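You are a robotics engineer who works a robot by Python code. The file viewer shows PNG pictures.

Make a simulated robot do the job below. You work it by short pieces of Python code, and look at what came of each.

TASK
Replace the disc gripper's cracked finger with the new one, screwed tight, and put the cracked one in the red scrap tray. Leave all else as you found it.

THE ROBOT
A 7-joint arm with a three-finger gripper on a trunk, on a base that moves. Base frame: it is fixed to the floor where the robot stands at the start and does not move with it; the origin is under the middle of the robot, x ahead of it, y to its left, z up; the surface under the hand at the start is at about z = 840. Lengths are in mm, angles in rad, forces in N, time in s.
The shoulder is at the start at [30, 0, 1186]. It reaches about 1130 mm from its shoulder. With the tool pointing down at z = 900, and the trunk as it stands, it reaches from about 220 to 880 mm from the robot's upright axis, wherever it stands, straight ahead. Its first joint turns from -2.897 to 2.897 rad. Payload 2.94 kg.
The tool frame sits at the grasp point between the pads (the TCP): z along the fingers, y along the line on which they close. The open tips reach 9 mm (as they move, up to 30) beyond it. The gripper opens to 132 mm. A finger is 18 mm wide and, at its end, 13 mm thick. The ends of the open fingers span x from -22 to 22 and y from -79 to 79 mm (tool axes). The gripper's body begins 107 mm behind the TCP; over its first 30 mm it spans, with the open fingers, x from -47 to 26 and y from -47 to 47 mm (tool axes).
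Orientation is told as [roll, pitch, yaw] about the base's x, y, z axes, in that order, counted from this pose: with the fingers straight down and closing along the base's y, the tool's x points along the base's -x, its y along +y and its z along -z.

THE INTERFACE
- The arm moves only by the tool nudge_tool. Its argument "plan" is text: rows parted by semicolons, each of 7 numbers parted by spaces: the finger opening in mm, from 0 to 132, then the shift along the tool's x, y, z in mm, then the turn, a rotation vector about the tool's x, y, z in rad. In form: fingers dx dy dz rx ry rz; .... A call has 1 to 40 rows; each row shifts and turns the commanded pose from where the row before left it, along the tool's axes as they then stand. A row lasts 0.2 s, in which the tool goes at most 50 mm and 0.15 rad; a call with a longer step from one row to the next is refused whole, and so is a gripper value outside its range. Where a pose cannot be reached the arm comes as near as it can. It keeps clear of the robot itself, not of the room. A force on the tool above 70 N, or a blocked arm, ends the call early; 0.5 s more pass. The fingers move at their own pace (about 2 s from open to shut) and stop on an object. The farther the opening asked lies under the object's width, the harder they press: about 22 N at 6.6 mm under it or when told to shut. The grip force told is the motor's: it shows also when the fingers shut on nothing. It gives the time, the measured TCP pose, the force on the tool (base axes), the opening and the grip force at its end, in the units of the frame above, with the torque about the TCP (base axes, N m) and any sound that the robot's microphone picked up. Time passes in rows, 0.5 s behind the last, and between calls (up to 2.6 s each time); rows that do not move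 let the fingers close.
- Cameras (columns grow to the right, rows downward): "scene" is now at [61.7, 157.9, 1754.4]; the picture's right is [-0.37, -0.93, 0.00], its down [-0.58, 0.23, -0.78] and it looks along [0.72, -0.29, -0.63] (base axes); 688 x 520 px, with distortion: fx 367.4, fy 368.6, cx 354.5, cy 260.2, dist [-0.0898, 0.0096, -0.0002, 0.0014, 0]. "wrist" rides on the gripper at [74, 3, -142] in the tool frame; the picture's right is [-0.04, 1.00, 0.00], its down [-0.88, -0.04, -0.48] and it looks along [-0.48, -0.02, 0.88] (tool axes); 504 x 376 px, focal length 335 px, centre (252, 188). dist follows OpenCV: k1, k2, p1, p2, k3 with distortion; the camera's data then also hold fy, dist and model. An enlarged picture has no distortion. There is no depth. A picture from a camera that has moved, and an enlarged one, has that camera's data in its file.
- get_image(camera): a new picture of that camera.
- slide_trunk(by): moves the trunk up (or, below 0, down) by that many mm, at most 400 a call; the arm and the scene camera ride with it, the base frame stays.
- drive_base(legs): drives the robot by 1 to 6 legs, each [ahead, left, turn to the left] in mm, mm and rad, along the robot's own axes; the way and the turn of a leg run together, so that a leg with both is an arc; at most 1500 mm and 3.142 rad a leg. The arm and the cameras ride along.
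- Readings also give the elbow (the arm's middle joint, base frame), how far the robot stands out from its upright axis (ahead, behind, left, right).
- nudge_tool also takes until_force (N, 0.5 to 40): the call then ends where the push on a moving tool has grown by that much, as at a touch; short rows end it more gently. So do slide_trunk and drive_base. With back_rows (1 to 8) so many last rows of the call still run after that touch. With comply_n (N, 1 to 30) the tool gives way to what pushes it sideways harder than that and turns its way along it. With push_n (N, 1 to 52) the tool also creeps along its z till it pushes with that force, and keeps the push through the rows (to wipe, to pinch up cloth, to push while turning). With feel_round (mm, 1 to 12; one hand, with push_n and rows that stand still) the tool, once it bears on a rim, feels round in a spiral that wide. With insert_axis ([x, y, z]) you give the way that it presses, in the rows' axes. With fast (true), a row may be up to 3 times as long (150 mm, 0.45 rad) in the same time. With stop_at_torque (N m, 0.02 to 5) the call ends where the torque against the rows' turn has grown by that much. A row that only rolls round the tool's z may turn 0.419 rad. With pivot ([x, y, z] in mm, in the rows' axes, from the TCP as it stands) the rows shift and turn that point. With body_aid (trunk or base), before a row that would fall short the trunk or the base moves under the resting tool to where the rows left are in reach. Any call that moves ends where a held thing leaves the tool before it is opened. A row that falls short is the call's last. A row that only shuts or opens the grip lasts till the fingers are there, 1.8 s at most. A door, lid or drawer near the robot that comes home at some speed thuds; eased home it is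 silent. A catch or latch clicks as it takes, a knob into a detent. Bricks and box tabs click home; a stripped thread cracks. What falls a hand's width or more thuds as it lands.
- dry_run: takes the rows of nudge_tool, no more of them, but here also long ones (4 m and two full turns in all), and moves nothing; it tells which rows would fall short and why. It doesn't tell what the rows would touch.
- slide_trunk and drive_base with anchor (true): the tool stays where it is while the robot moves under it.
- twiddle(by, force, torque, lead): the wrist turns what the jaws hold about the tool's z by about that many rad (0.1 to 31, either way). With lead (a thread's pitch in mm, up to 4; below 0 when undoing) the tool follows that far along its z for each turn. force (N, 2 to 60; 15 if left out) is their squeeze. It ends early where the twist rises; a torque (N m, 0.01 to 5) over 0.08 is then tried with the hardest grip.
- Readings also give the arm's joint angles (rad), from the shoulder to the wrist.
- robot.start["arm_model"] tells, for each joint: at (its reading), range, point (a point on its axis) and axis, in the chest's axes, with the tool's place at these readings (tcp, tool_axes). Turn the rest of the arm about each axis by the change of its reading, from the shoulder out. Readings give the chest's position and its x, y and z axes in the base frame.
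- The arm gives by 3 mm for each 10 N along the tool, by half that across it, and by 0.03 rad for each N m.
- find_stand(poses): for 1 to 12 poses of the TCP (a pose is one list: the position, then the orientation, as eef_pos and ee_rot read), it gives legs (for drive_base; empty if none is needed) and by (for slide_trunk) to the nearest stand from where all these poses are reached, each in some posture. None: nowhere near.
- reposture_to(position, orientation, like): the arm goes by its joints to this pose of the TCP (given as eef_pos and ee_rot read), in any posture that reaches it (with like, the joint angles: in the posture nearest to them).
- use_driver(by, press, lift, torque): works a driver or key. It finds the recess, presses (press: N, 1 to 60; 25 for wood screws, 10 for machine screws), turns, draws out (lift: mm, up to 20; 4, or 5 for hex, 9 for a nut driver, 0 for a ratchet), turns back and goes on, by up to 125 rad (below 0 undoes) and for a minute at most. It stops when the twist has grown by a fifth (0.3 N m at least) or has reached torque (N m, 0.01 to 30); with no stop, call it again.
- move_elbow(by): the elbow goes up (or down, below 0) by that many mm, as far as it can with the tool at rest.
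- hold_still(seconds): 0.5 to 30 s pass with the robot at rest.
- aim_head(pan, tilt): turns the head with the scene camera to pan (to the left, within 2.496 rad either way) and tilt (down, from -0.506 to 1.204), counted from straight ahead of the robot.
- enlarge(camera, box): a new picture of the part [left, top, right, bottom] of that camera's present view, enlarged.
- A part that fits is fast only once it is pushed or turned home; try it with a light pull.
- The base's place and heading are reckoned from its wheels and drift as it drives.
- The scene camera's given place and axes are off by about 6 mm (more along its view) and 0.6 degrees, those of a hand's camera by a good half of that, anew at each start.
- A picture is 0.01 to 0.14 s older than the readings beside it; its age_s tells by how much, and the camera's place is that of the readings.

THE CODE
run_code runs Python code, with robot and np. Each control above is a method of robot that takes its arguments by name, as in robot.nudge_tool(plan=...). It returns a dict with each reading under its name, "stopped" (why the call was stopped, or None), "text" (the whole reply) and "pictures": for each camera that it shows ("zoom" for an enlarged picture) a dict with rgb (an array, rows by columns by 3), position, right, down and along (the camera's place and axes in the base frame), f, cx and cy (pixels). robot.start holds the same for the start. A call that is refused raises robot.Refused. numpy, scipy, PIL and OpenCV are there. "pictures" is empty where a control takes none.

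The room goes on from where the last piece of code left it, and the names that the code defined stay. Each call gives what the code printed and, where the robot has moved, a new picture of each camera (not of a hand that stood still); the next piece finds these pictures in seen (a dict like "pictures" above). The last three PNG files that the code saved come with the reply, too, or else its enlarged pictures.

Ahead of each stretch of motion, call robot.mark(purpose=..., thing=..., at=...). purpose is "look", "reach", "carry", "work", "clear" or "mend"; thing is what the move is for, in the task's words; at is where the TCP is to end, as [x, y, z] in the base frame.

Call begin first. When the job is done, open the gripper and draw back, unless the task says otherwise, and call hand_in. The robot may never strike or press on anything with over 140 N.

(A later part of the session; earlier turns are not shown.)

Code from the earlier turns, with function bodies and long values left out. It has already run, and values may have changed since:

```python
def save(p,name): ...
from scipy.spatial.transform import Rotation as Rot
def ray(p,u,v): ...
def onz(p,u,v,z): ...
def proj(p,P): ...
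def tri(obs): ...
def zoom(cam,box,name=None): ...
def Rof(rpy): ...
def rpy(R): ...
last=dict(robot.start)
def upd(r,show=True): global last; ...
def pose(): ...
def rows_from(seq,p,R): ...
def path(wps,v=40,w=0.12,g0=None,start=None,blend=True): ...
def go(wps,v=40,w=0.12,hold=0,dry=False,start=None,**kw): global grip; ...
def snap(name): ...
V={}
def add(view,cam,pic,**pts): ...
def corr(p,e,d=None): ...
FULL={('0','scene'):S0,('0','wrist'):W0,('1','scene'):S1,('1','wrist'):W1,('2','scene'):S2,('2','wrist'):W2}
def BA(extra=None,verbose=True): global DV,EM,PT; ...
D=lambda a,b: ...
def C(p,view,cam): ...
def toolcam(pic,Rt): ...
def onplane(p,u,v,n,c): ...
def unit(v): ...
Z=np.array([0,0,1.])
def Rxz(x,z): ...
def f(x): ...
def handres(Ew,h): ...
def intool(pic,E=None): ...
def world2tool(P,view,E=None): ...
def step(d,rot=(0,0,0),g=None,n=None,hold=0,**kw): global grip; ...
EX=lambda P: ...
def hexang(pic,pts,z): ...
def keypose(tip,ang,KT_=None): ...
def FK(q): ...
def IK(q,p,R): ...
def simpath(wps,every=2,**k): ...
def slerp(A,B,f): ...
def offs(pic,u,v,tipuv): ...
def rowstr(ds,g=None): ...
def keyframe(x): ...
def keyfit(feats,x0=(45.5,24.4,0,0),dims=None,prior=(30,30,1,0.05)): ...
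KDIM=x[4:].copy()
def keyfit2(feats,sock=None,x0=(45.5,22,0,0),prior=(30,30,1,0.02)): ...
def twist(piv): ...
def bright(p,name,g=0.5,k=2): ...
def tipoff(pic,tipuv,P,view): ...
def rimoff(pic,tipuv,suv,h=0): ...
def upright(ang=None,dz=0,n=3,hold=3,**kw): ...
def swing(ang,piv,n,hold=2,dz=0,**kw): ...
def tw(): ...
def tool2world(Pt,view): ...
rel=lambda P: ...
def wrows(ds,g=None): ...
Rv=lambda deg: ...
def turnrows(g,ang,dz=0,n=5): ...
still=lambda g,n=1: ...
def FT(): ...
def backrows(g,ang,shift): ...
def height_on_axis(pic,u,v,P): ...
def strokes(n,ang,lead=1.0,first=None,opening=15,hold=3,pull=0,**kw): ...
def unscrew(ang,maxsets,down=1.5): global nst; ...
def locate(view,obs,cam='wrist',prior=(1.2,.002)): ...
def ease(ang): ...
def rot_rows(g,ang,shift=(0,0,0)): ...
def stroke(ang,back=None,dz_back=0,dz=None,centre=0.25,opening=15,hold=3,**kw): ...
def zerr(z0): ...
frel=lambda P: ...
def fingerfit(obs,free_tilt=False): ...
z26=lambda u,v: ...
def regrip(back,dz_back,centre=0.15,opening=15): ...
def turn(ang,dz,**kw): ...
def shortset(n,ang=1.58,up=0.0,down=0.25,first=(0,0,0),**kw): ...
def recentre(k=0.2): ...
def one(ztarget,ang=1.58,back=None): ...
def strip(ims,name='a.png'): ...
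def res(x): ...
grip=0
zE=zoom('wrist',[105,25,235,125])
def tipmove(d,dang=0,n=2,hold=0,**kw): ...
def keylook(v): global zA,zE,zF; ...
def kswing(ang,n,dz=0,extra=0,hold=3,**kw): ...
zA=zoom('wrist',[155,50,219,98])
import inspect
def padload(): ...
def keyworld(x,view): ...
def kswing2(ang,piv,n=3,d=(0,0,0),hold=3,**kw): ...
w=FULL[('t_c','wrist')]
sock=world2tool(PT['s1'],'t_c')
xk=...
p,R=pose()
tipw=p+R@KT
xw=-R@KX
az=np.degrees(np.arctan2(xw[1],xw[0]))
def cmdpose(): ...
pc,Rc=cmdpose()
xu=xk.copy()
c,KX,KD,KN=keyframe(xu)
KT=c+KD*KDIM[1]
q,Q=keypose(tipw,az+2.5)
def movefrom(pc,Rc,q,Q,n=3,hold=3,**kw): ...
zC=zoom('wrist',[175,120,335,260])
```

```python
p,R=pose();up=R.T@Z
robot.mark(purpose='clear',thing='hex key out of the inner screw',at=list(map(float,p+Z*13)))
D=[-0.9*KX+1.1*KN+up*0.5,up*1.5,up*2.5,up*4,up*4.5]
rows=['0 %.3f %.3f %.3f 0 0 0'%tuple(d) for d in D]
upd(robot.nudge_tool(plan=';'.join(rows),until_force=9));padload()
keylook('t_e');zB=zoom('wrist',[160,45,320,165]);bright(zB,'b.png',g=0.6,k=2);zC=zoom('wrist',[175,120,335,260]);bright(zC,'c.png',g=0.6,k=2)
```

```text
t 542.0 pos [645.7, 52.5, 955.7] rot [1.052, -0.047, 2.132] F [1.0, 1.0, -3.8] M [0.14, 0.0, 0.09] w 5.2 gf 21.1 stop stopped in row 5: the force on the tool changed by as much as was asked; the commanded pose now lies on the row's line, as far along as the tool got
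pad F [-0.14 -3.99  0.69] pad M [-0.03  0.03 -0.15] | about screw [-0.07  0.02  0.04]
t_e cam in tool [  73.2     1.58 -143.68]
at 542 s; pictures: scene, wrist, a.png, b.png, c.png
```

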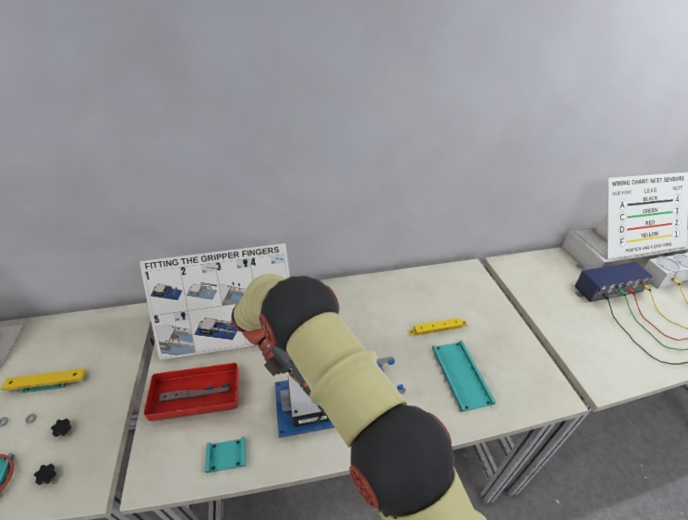

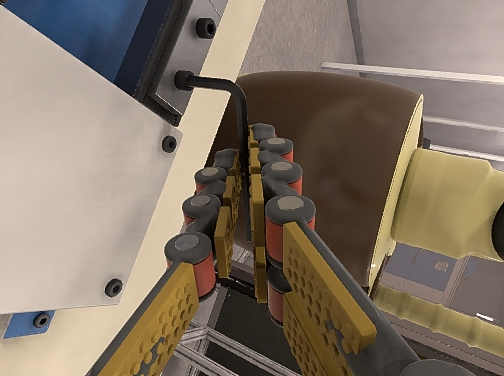

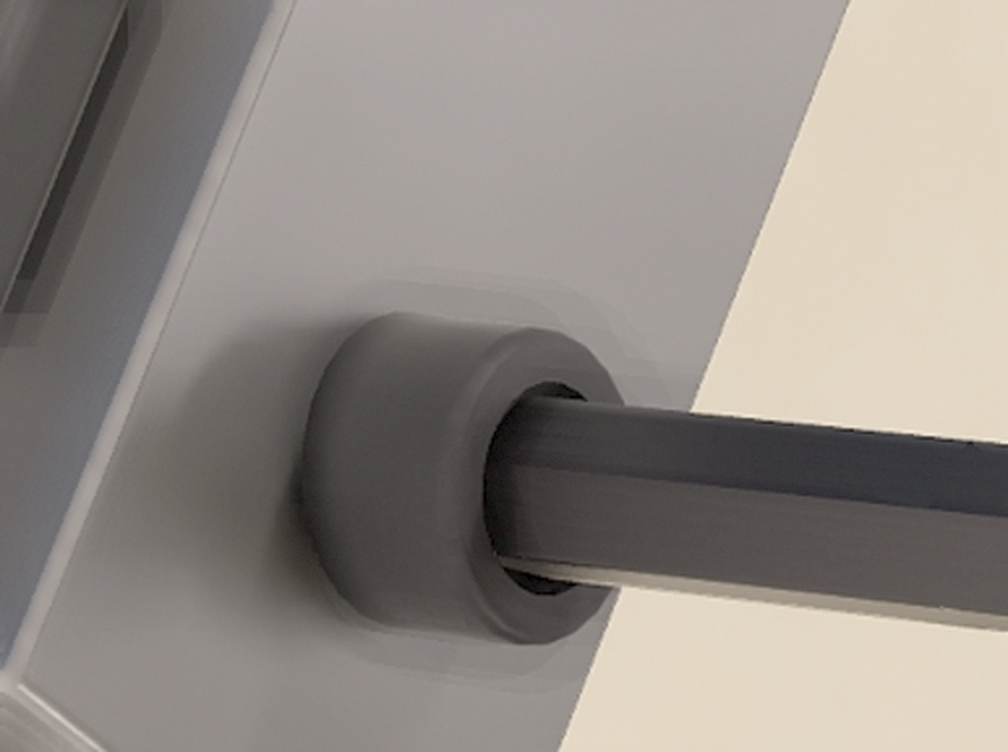

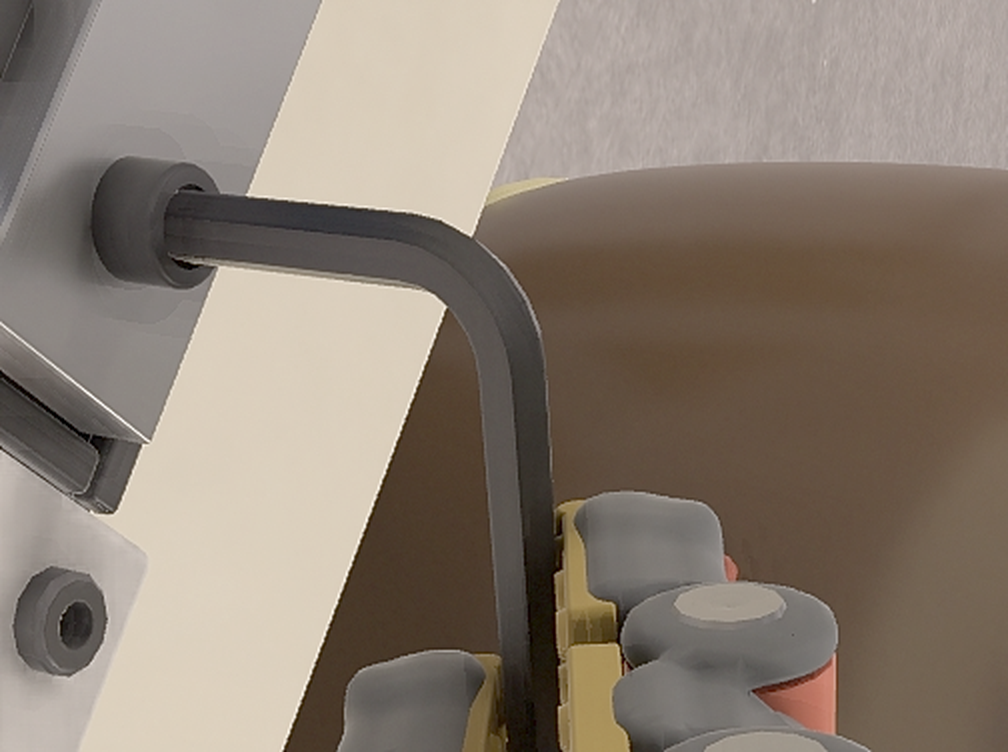

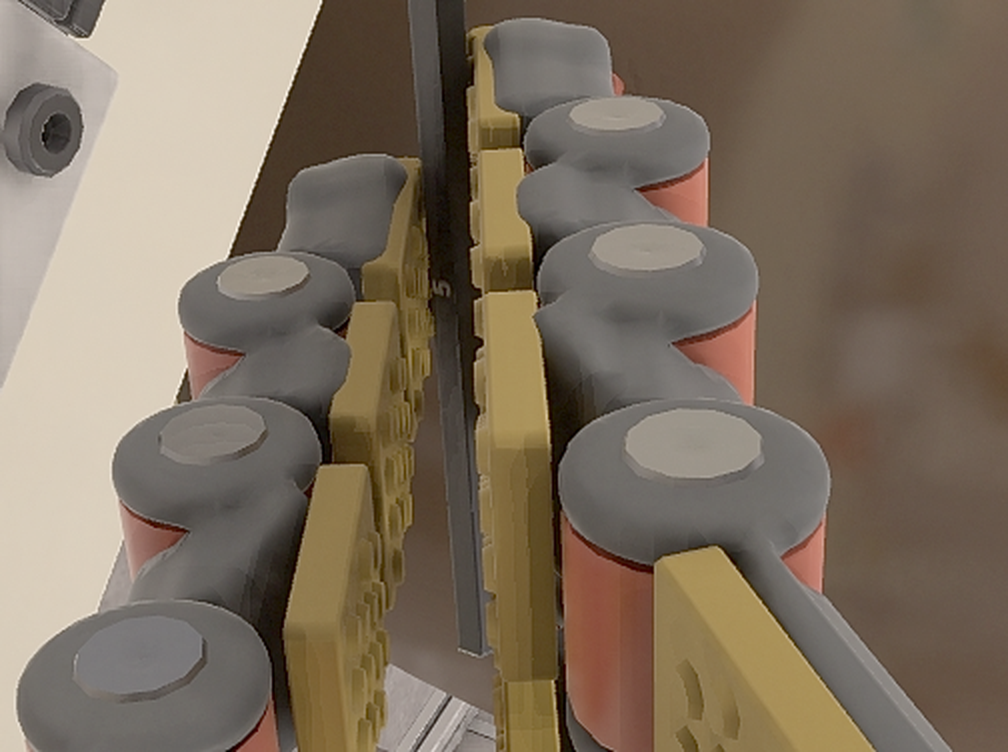

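```python
p,R=pose();up=R.T@Z
robot.mark(purpose='clear',thing='hex key out of the inner screw',at=list(map(float,p+Z*11)))
D=[up*1.5,up*2,up*2,up*2.5,up*3]
rows=['0 %.3f %.3f %.3f 0 0 0'%tuple(d) for d in D]
upd(robot.nudge_tool(plan=';'.join(rows),until_force=8));padload()
keylook('t_f');zB=zoom('wrist',[160,45,320,165]);bright(zB,'b.png',g=0.6,k=2);zC=zoom('wrist',[175,120,335,260]);bright(zC,'c.png',g=0.6,k=2)
```

```text
t 543.3 pos [645.8, 52.7, 955.6] rot [1.058, -0.046, 2.137] F [0.6, -0.2, -2.1] M [0.11, 0.03, 0.05] w 5.2 gf 21.2 stop stopped in row 4: the force on the tool changed by as much as was asked; the commanded pose now lies on the row's line, as far along as the tool got
pad F [ 0.59 -2.    0.67] pad M [-0.02 -0.02 -0.12] | about screw [0.03 0.04 0.02]
t_f cam in tool [  74.14    1.72 -143.88]
at 543 s; pictures: scene, wrist, a.png, b.png, c.png
```

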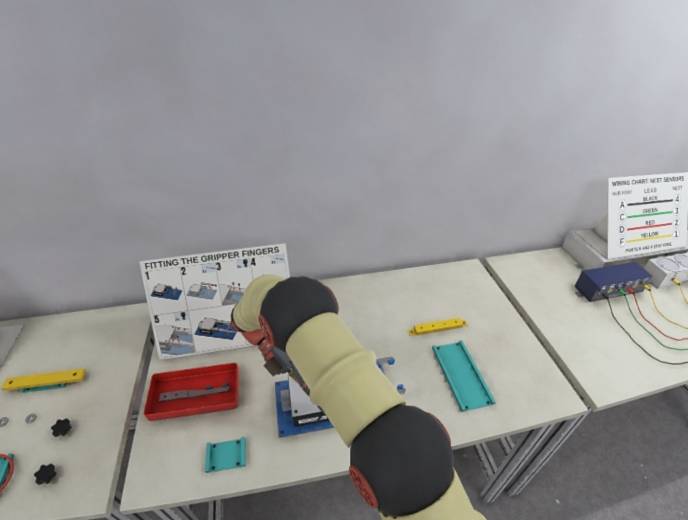

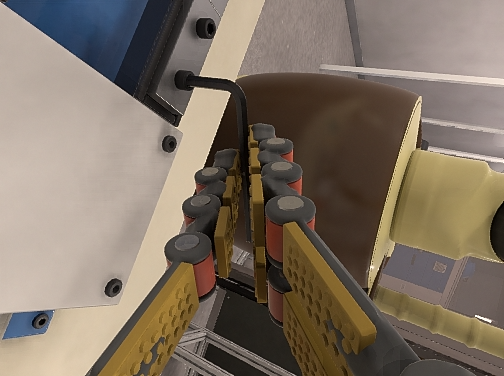

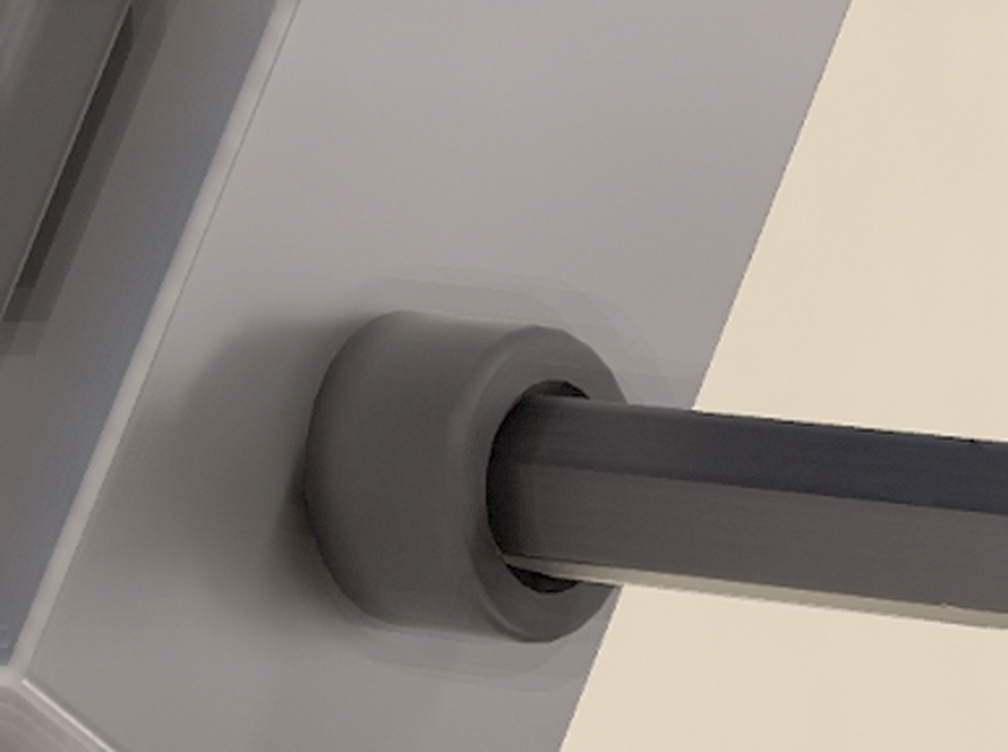

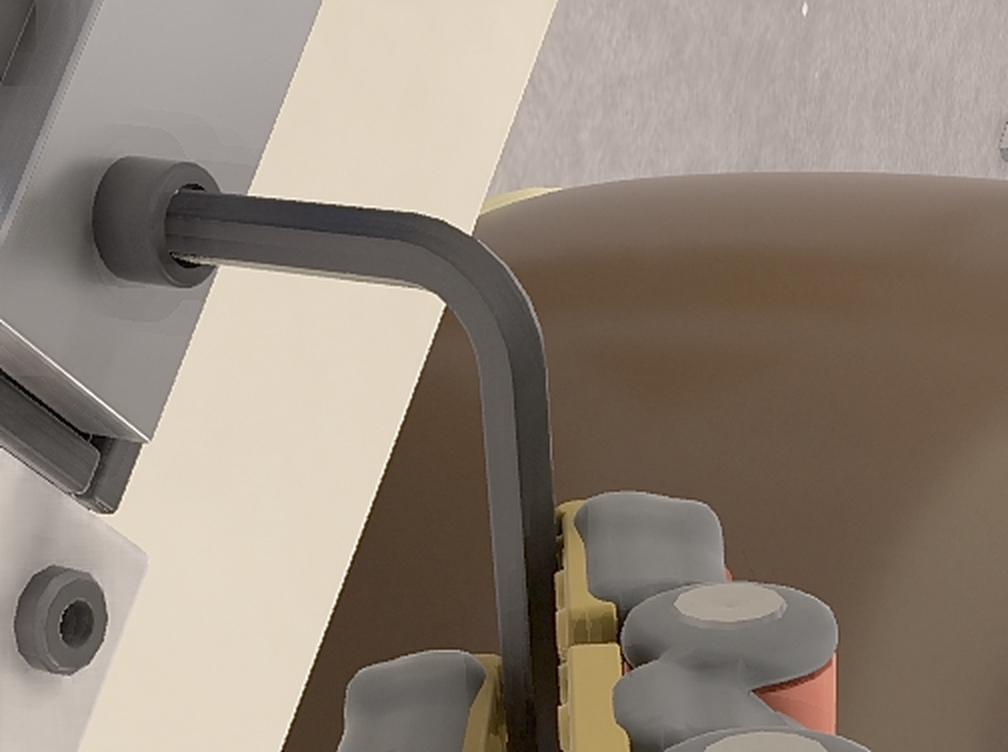

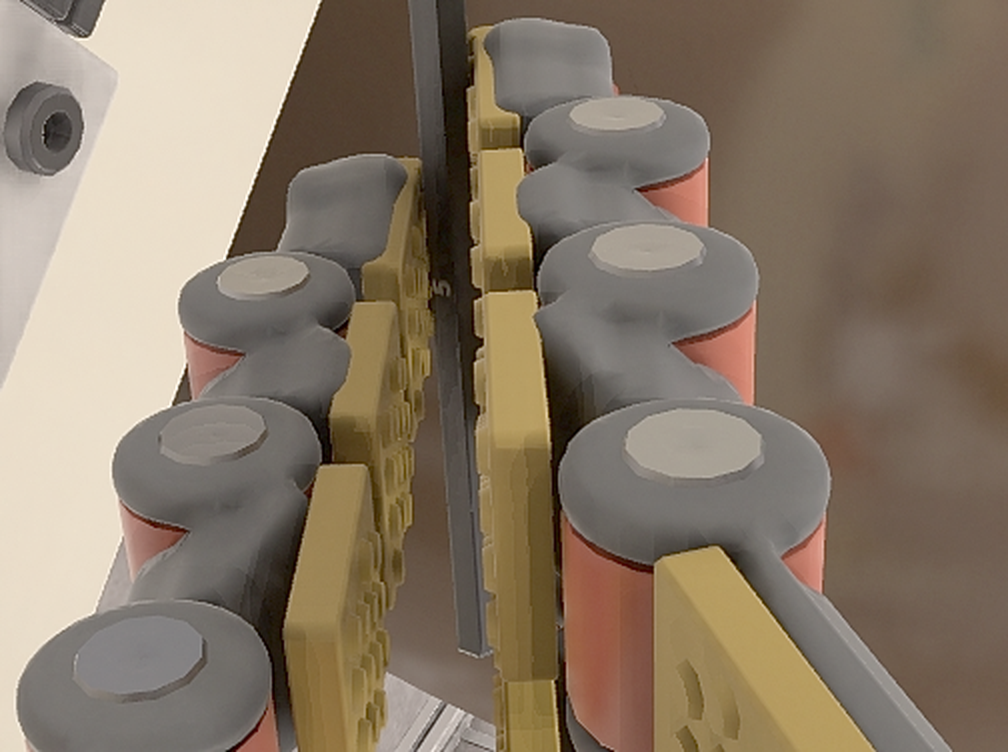

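```python
robot.mark(purpose='clear',thing='hex key out of the inner screw',at=[643,52,956])
kswing2(0.055,sock,n=2,hold=3)
keylook('t_g')
```

```text
t 544.4 pos [643.2, 54.7, 955.5] rot [1.061, -0.037, 2.189] F [-0.3, 0.6, 0.4] M [0.0, 0.01, 0.0] w 5.2 gf 20.2 stop None
pad F [-0.66 -0.47  0.07] pad M [-0.02  0.01 -0.  ] | about screw [-0.05 -0.    0.01]
t_g cam in tool [  74.84    2.05 -142.47]
at 544 s; pictures: scene, wrist, a.png, b.png
```

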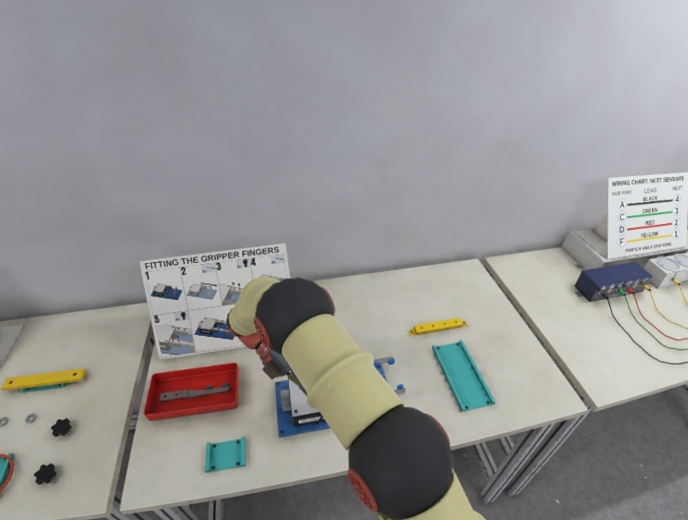

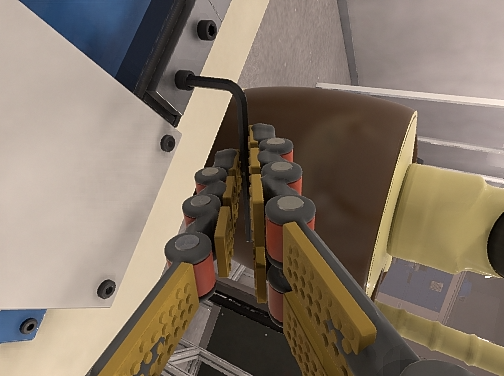

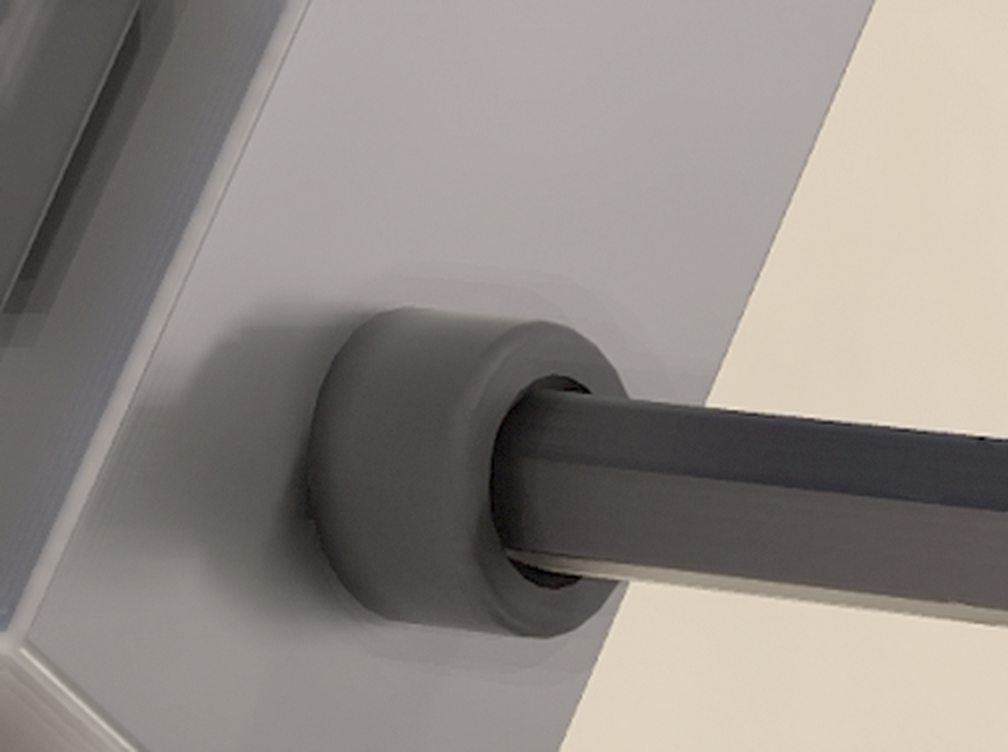

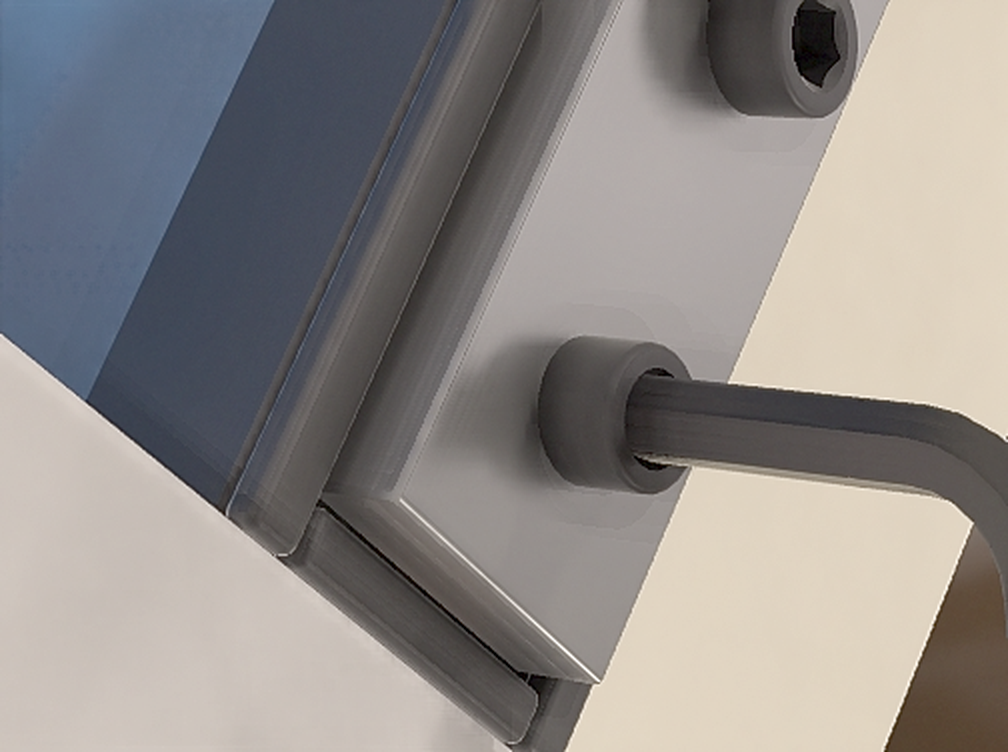

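```python
p,R=pose();up=R.T@Z
robot.mark(purpose='clear',thing='hex key out of the inner screw',at=list(map(float,p+Z*12)))
D=[up*1.5,up*2,up*2,up*3,up*3.5]
rows=['0 %.3f %.3f %.3f 0 0 0'%tuple(d) for d in D]
upd(robot.nudge_tool(plan=';'.join(rows),until_force=8));padload()
keylook('t_h');zB=zoom('wrist',[160,45,320,165]);bright(zB,'b.png',g=0.6,k=2);zC=zoom('wrist',[175,120,335,260]);bright(zC,'c.png',g=0.6,k=2)
```

```text
t 545.9 pos [643.9, 53.8, 966.8] rot [1.063, -0.04, 2.187] F [0.5, 0.3, 0.0] M [0.05, -0.02, 0.02] w 5.2 gf 20.8 stop None
pad F [ 0.04 -0.28 -0.51] pad M [ 0.04  0.   -0.04] | about screw [ 0.03  0.01 -0.01]
t_h cam in tool [  73.8     3.5  -143.85]
at 546 s; pictures: scene, wrist, a.png, b.png, c.png
```

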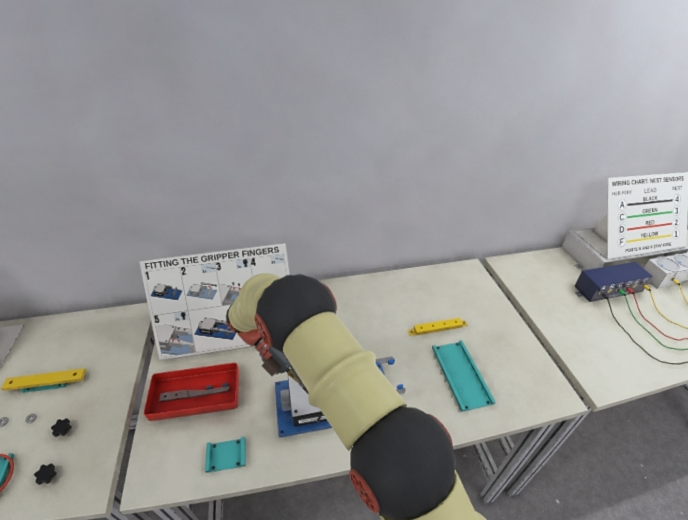

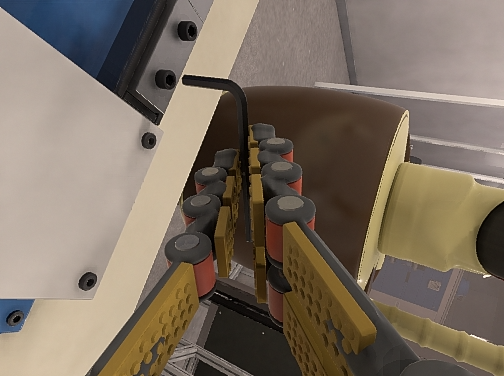

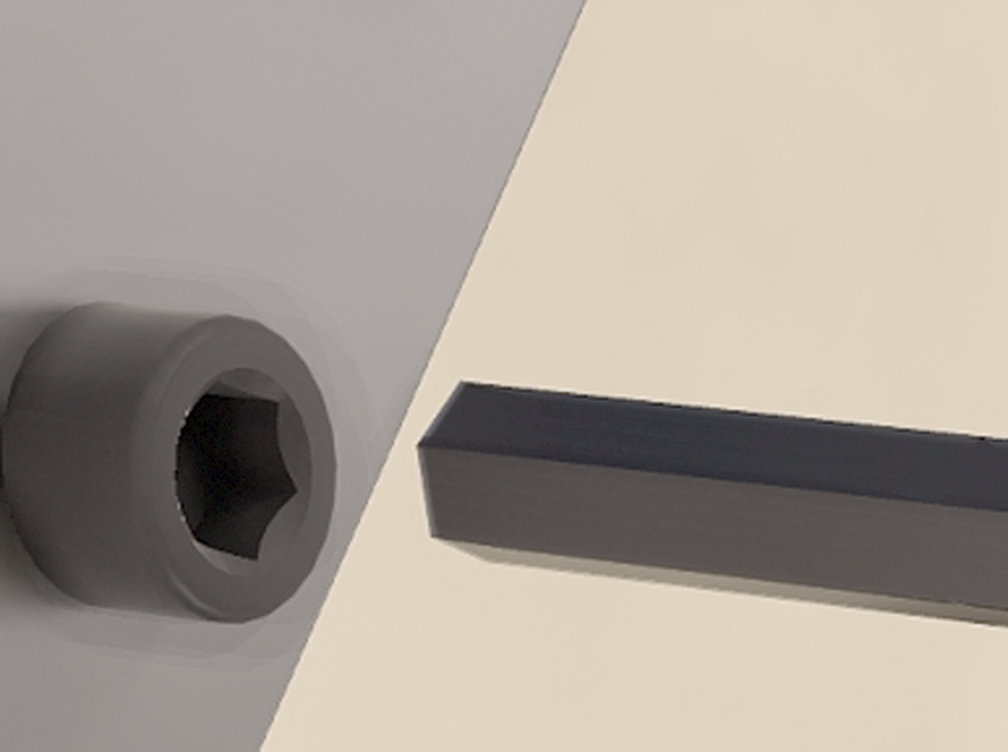

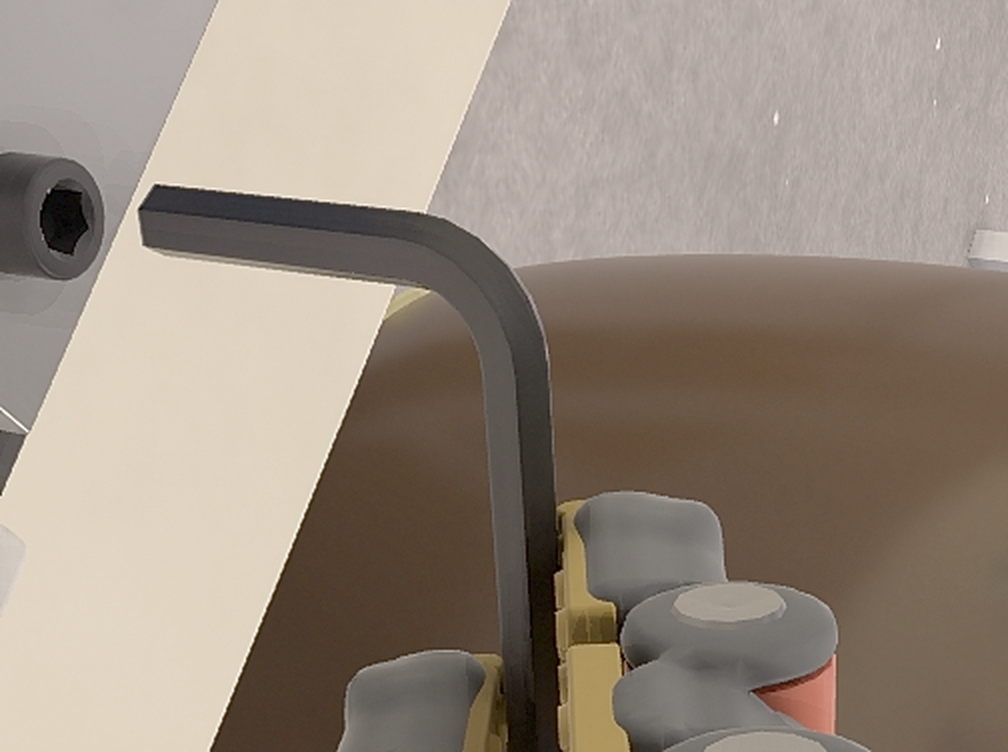

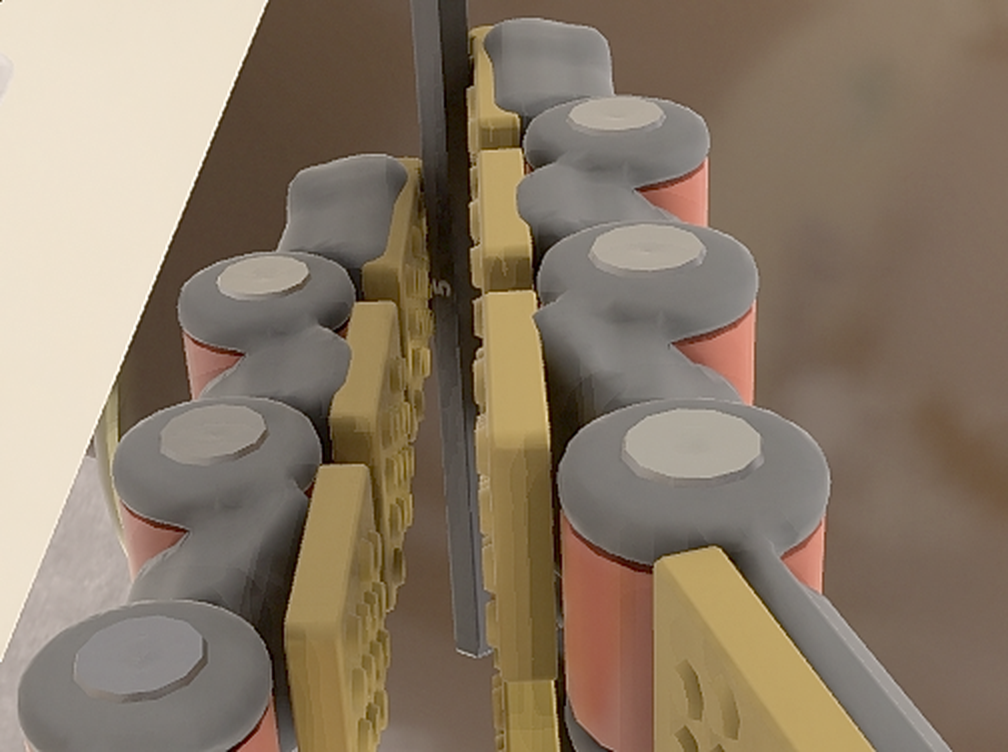

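```python
xk=keyfit2([('label',zC,441/2,288/2),('long',zC,473/2,654/2),('tip',zA,479.5/2,471.5/2),('axis',zA,980/2,530/2)],prior=(30,30,1,1))
c,KX,KD,KN=keyframe(xk);KT=c+KD*KDIM[1];print(KT,KX,KD,KN)
zA_h=zA
z2=zoom('wrist',[155,8,219,56]);bright(z2,'a.png',g=0.5,k=2)
zG=zoom('wrist',[120,10,240,160]);bright(zG,'b.png',g=0.6,k=2)
```

```text
corner [42.18  0.   22.16] pitch,roll [ 3.51 -0.38] z at grip 24.73575346540978 res [-0.43 -0.46  0.19 -0.03 -0.19  0.35 -0.11  0.01  0.06 -0.01]
[ 43.22 -29.11  39.19] [ 1.    0.   -0.06] [ 0.03 -0.86  0.5 ] [0.05 0.51 0.86]
at 546 s; pictures: a.png, b.png
```

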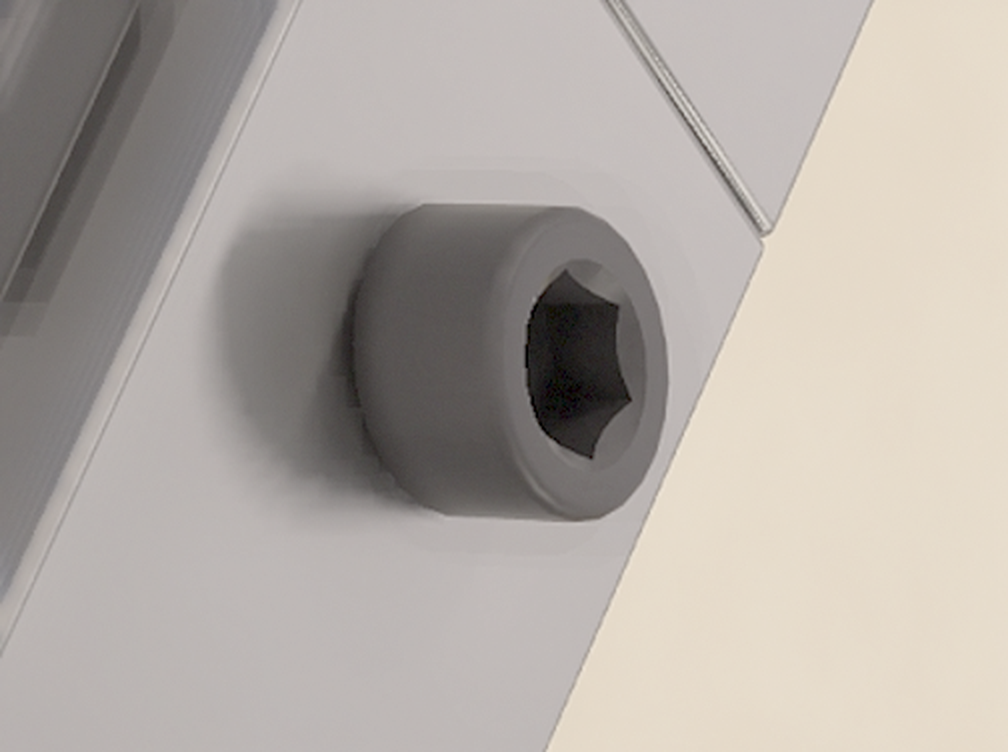

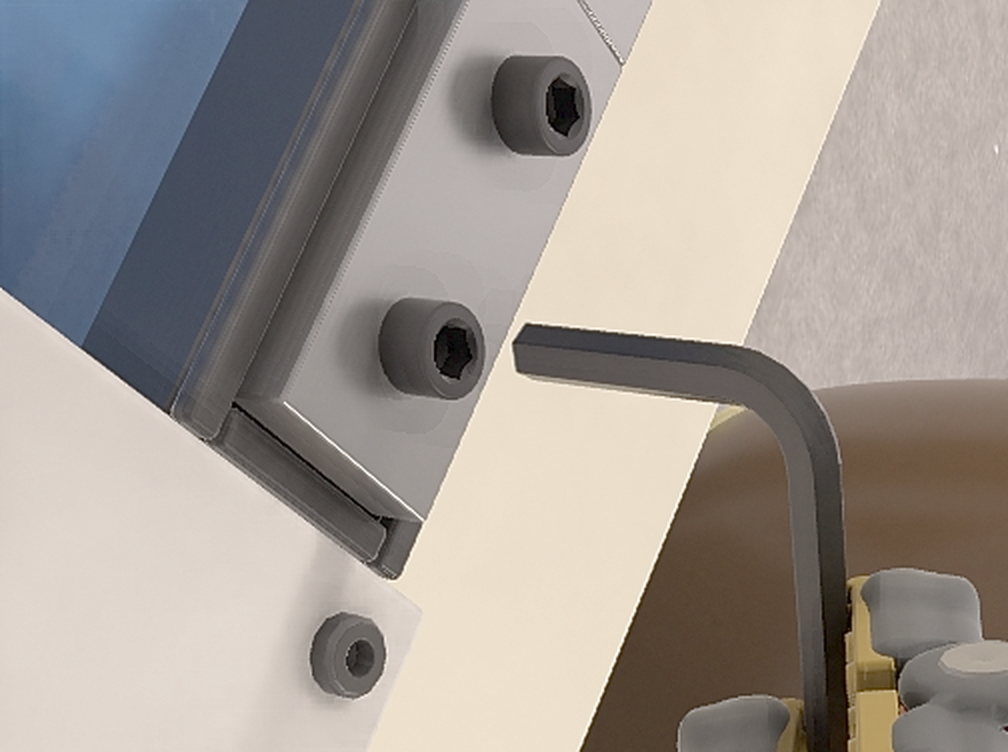

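```python
w=FULL[('t_h','wrist')]
locate('t_h',[('s2',z2,586/2,365/2),('s1',zA_h,243/2,471/2),('c2',zG,360/2,657/2),('c1',w,90,280.5)],prior=(3,.003))
def hex4(pic,pts,z):
    P=np.array([onz(pic,u/2,v/2,z) for u,v in pts]);c=(P[0]+P[3])/2;a=np.arctan2(P[:,1]-c[1],P[:,0]-c[0])
    print(c,np.degrees(a)%60,np.linalg.norm(P-c,axis=1))
hex4(C(z2,'t_h','wrist'),[(567,269),(617,305),(631,400),(593,459)],914.1)
hex4(C(zA_h,'t_h','wrist'),[(214,391),(277,401),(298,490),(259,559)],914.2)
keyworld(xk,'t_h')
p,R=pose();print('tip by readings',p+R@KT, 'hand az/ key az',np.degrees(np.arctan2(-(R@KX)[1],-(R@KX)[0])))
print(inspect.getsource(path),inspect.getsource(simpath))
```

```text
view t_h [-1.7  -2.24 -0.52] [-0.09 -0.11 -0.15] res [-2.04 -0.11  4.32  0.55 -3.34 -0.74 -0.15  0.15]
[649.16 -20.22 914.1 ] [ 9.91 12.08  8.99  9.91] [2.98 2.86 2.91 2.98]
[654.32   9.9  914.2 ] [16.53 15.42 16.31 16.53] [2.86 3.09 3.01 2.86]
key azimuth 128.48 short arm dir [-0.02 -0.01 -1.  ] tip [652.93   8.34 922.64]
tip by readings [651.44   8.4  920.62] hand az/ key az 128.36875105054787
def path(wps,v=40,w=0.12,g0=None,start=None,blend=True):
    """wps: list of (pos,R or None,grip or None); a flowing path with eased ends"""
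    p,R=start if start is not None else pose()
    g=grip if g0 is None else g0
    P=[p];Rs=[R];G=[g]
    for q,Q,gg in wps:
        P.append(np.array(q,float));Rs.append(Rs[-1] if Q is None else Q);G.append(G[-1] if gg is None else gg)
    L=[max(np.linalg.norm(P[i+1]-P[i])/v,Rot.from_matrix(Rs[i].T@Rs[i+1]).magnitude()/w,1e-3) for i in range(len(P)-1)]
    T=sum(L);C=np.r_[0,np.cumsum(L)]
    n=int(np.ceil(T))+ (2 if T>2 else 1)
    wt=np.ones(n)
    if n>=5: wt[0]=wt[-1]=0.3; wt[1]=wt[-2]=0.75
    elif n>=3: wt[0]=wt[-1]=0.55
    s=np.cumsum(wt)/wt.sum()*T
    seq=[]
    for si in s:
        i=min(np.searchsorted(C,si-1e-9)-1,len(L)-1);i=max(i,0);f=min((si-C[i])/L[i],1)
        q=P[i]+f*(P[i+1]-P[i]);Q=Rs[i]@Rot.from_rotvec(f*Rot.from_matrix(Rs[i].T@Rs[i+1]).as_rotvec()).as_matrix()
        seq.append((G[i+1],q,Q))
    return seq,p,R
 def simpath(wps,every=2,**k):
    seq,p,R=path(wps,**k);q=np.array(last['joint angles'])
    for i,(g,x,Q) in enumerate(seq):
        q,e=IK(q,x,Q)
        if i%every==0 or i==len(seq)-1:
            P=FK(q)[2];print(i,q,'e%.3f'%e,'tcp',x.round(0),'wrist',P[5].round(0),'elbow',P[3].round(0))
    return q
at 546 s; pictures: none, as the robot has not moved
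```

```python
def tipgoal(P,az,h,off=(0,3,2.3)):
    q,Q=keypose(np.array(P)+Z*h,az)
    return q+Q@(off[0]*KX+off[1]*KN+off[2]*KD),Q
p,R=pose();wps=[]
S1=PT['s1'];S2=PT['s2']
for f,h in [(0.2,10),(0.4,11),(0.6,11),(0.8,9),(1,4.5)]:
    q,Q=tipgoal(S1+(S2-S1)*f,128.4+(248-128.4)*f,h);wps.append((q,Q,None))
print(wps[-1][0])
go(wps,v=25,w=0.13,dry=True)
qq=simpath(wps,every=3,v=25,w=0.13)
for az in range(240,110,-20):
    q,Q=tipgoal(S2,az,-4);qq,e=IK(qq,q,Q);P=FK(qq)[2];print(az,qq,e,P[5].round(0),P[3].round(0))
```

```text
[617.26 -50.95 962.86]
every row is in reach
0 [-0.28  0.82  0.4   1.19 -0.31  1.76 -1.85] e0.000 tcp [642.  52. 967.] wrist [ 831.  191. 1098.] elbow [ 536.  107. 1377.]
3 [-0.37  0.68  0.47  1.36 -0.51  1.58 -1.95] e0.000 tcp [628.  40. 968.] wrist [ 759.  232. 1103.] elbow [ 501.  132. 1413.]
6 [-0.46  0.52  0.56  1.56 -0.74  1.39 -1.99] e0.000 tcp [616.  23. 969.] wrist [ 669.  248. 1104.] elbow [ 459.  146. 1447.]
9 [-0.51  0.36  0.65  1.77 -1.04  1.2  -1.96] e0.000 tcp [609.   3. 969.] wrist [ 578.  233. 1105.] elbow [ 418.  143. 1477.]
12 [-0.51  0.2   0.77  1.96 -1.44  1.06 -1.85] e0.000 tcp [608. -18. 968.] wrist [ 497.  185. 1104.] elbow [ 384.  123. 1498.]
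15 [-0.39  0.03  0.91  2.11 -2.    1.   -1.71] e0.000 tcp [612. -38. 966.] wrist [ 436.  112. 1101.] elbow [ 360.   82. 1508.]
18 [-0.2  -0.06  1.    2.16 -2.47  1.01 -1.64] e0.000 tcp [617. -51. 963.] wrist [ 409.   51. 1098.] elbow [ 350.   39. 1509.]
240 [-0.31  0.    0.98  2.11 -2.21  1.01 -1.65] 1.3617980972146917e-06 [ 422.   83. 1090.] [ 363.   65. 1500.]
220 [-0.47  0.15  0.85  2.   -1.65  1.02 -1.77] 4.681069521888516e-05 [ 471.  155. 1090.] [ 382.  111. 1492.]
200 [-0.5   0.31  0.73  1.84 -1.22  1.12 -1.9 ] 1.4518327525273505e-06 [ 541.  206. 1090.] [ 411.  135. 1477.]
180 [-0.46  0.46  0.63  1.66 -0.89  1.27 -1.97] 2.8916964225106076e-05 [ 625.  229. 1090.] [ 447.  141. 1454.]
160 [-0.38  0.6   0.54  1.47 -0.65  1.45 -1.97] 2.909507879929178e-06 [ 712.  222. 1090.] [ 485.  131. 1425.]
140 [-0.29  0.73  0.46  1.3  -0.44  1.62 -1.91] 6.774113586354839e-07 [ 791.  186. 1090.] [ 521.  107. 1395.]
120 [-0.18  0.84  0.4   1.16 -0.24  1.76 -1.79] 1.0019656184326232e-07 [ 853.  126. 1090.] [ 549.   71. 1367.]
at 546 s; pictures: scene, wrist
```

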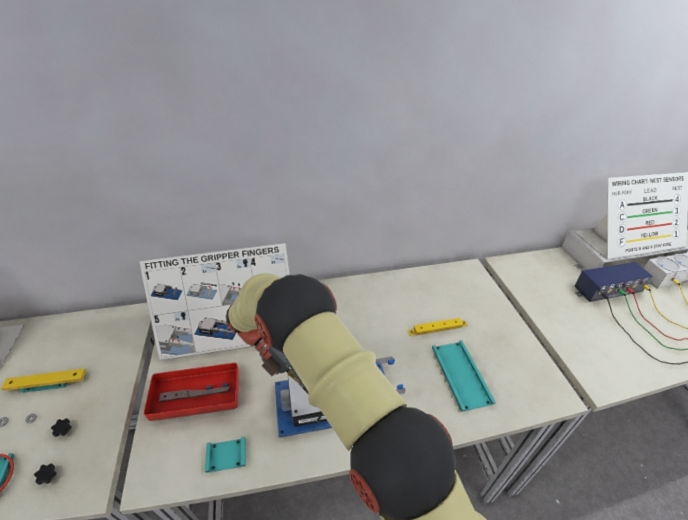

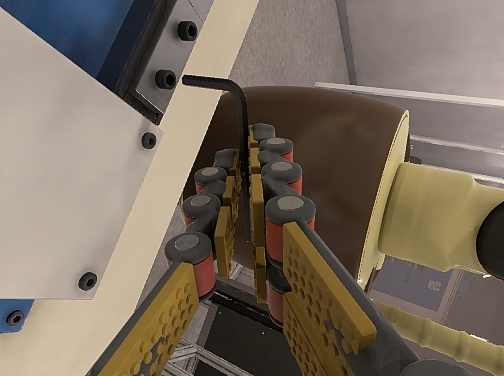

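```python
robot.mark(purpose='carry',thing='hex key to the outer screw',at=list(map(float,wps[-1][0])))
go(wps,v=25,w=0.12,hold=1);print(last['joint angles'])
keylook('t_i')
```

```text
t 550.2 pos [615.7, -51.4, 963.1] rot [1.041, -0.03, -2.004] F [-1.1, 0.3, -0.1] M [0.01, -0.06, -0.01] w 5.2 gf 20.8 stop None
[-0.197, -0.058, 0.983, 2.175, -2.48, 1.009, -1.634]
t_i cam in tool [  74.51    4.09 -141.96]
at 550 s; pictures: scene, wrist, a.png, b.png
```

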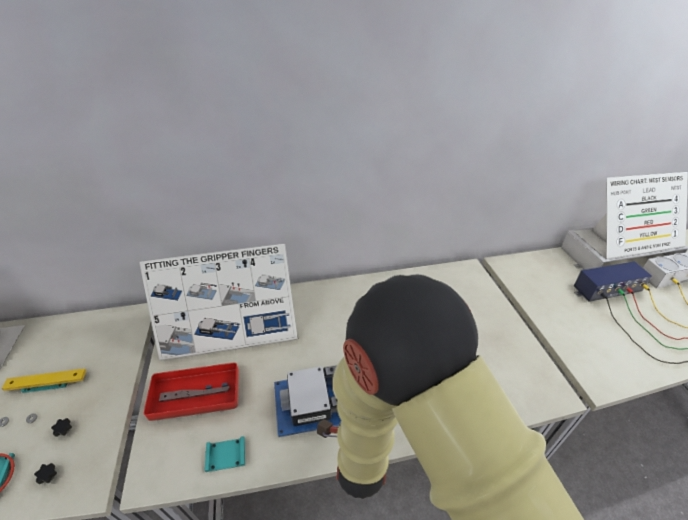

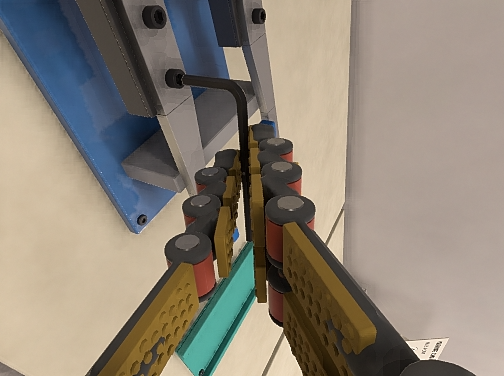

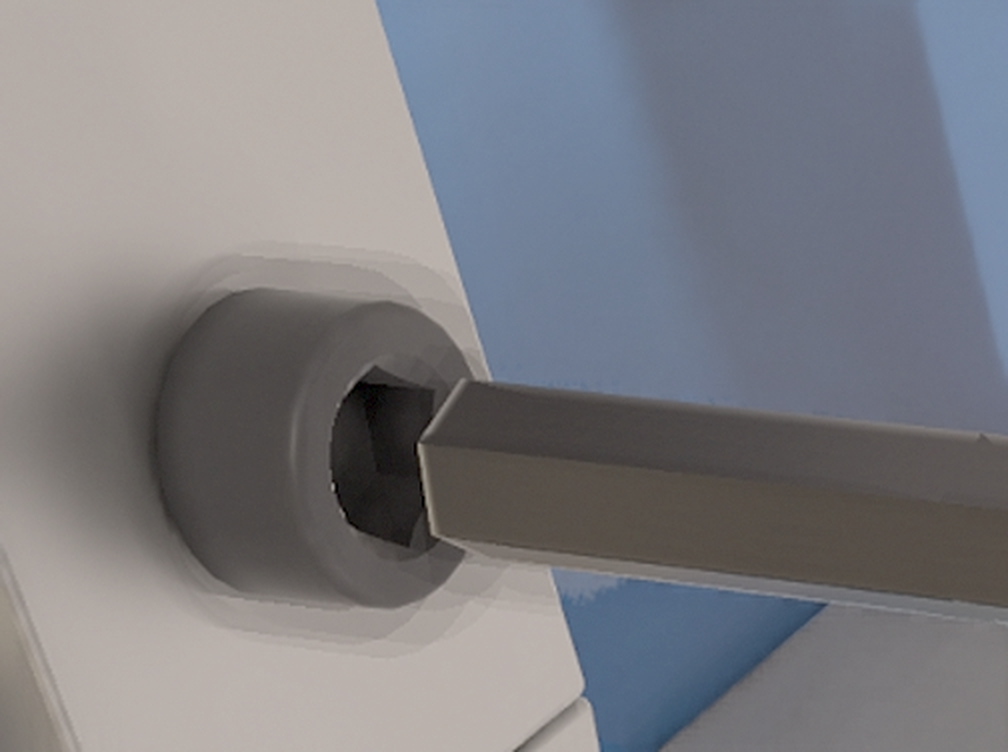

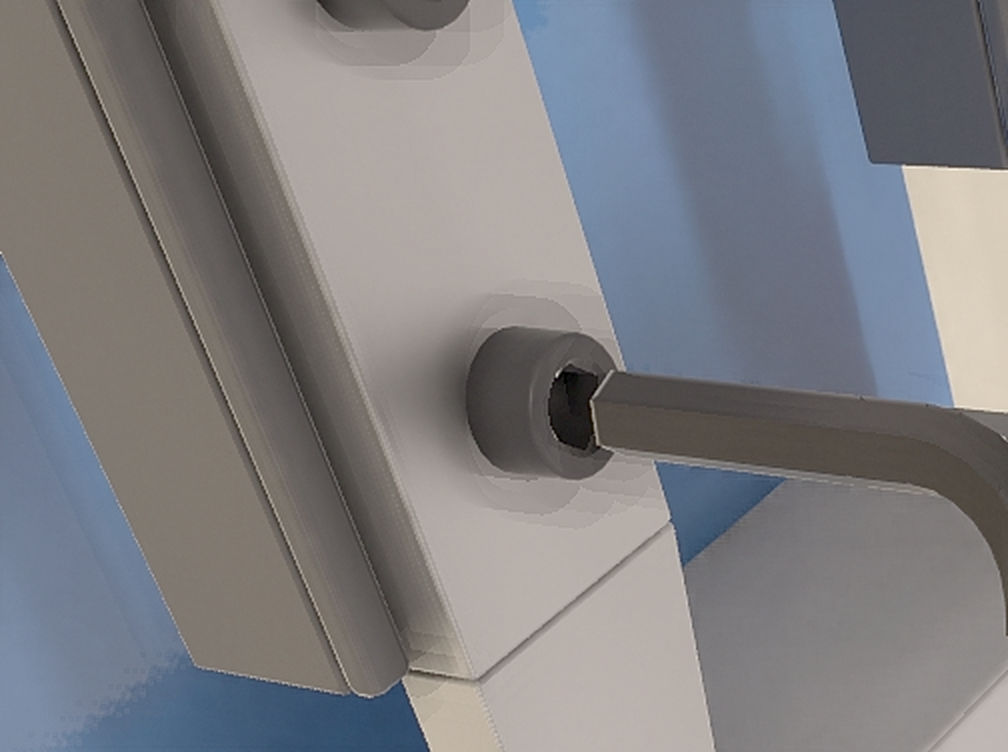

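```python
zP=zoom('wrist',[130,0,290,120]);bright(zP,'a.png',g=0.6,k=2)
zQ=zoom('wrist',[110,196,174,244]);bright(zQ,'b.png',g=0.6,k=2)
```

```text
at 550 s; pictures: a.png, b.png
```

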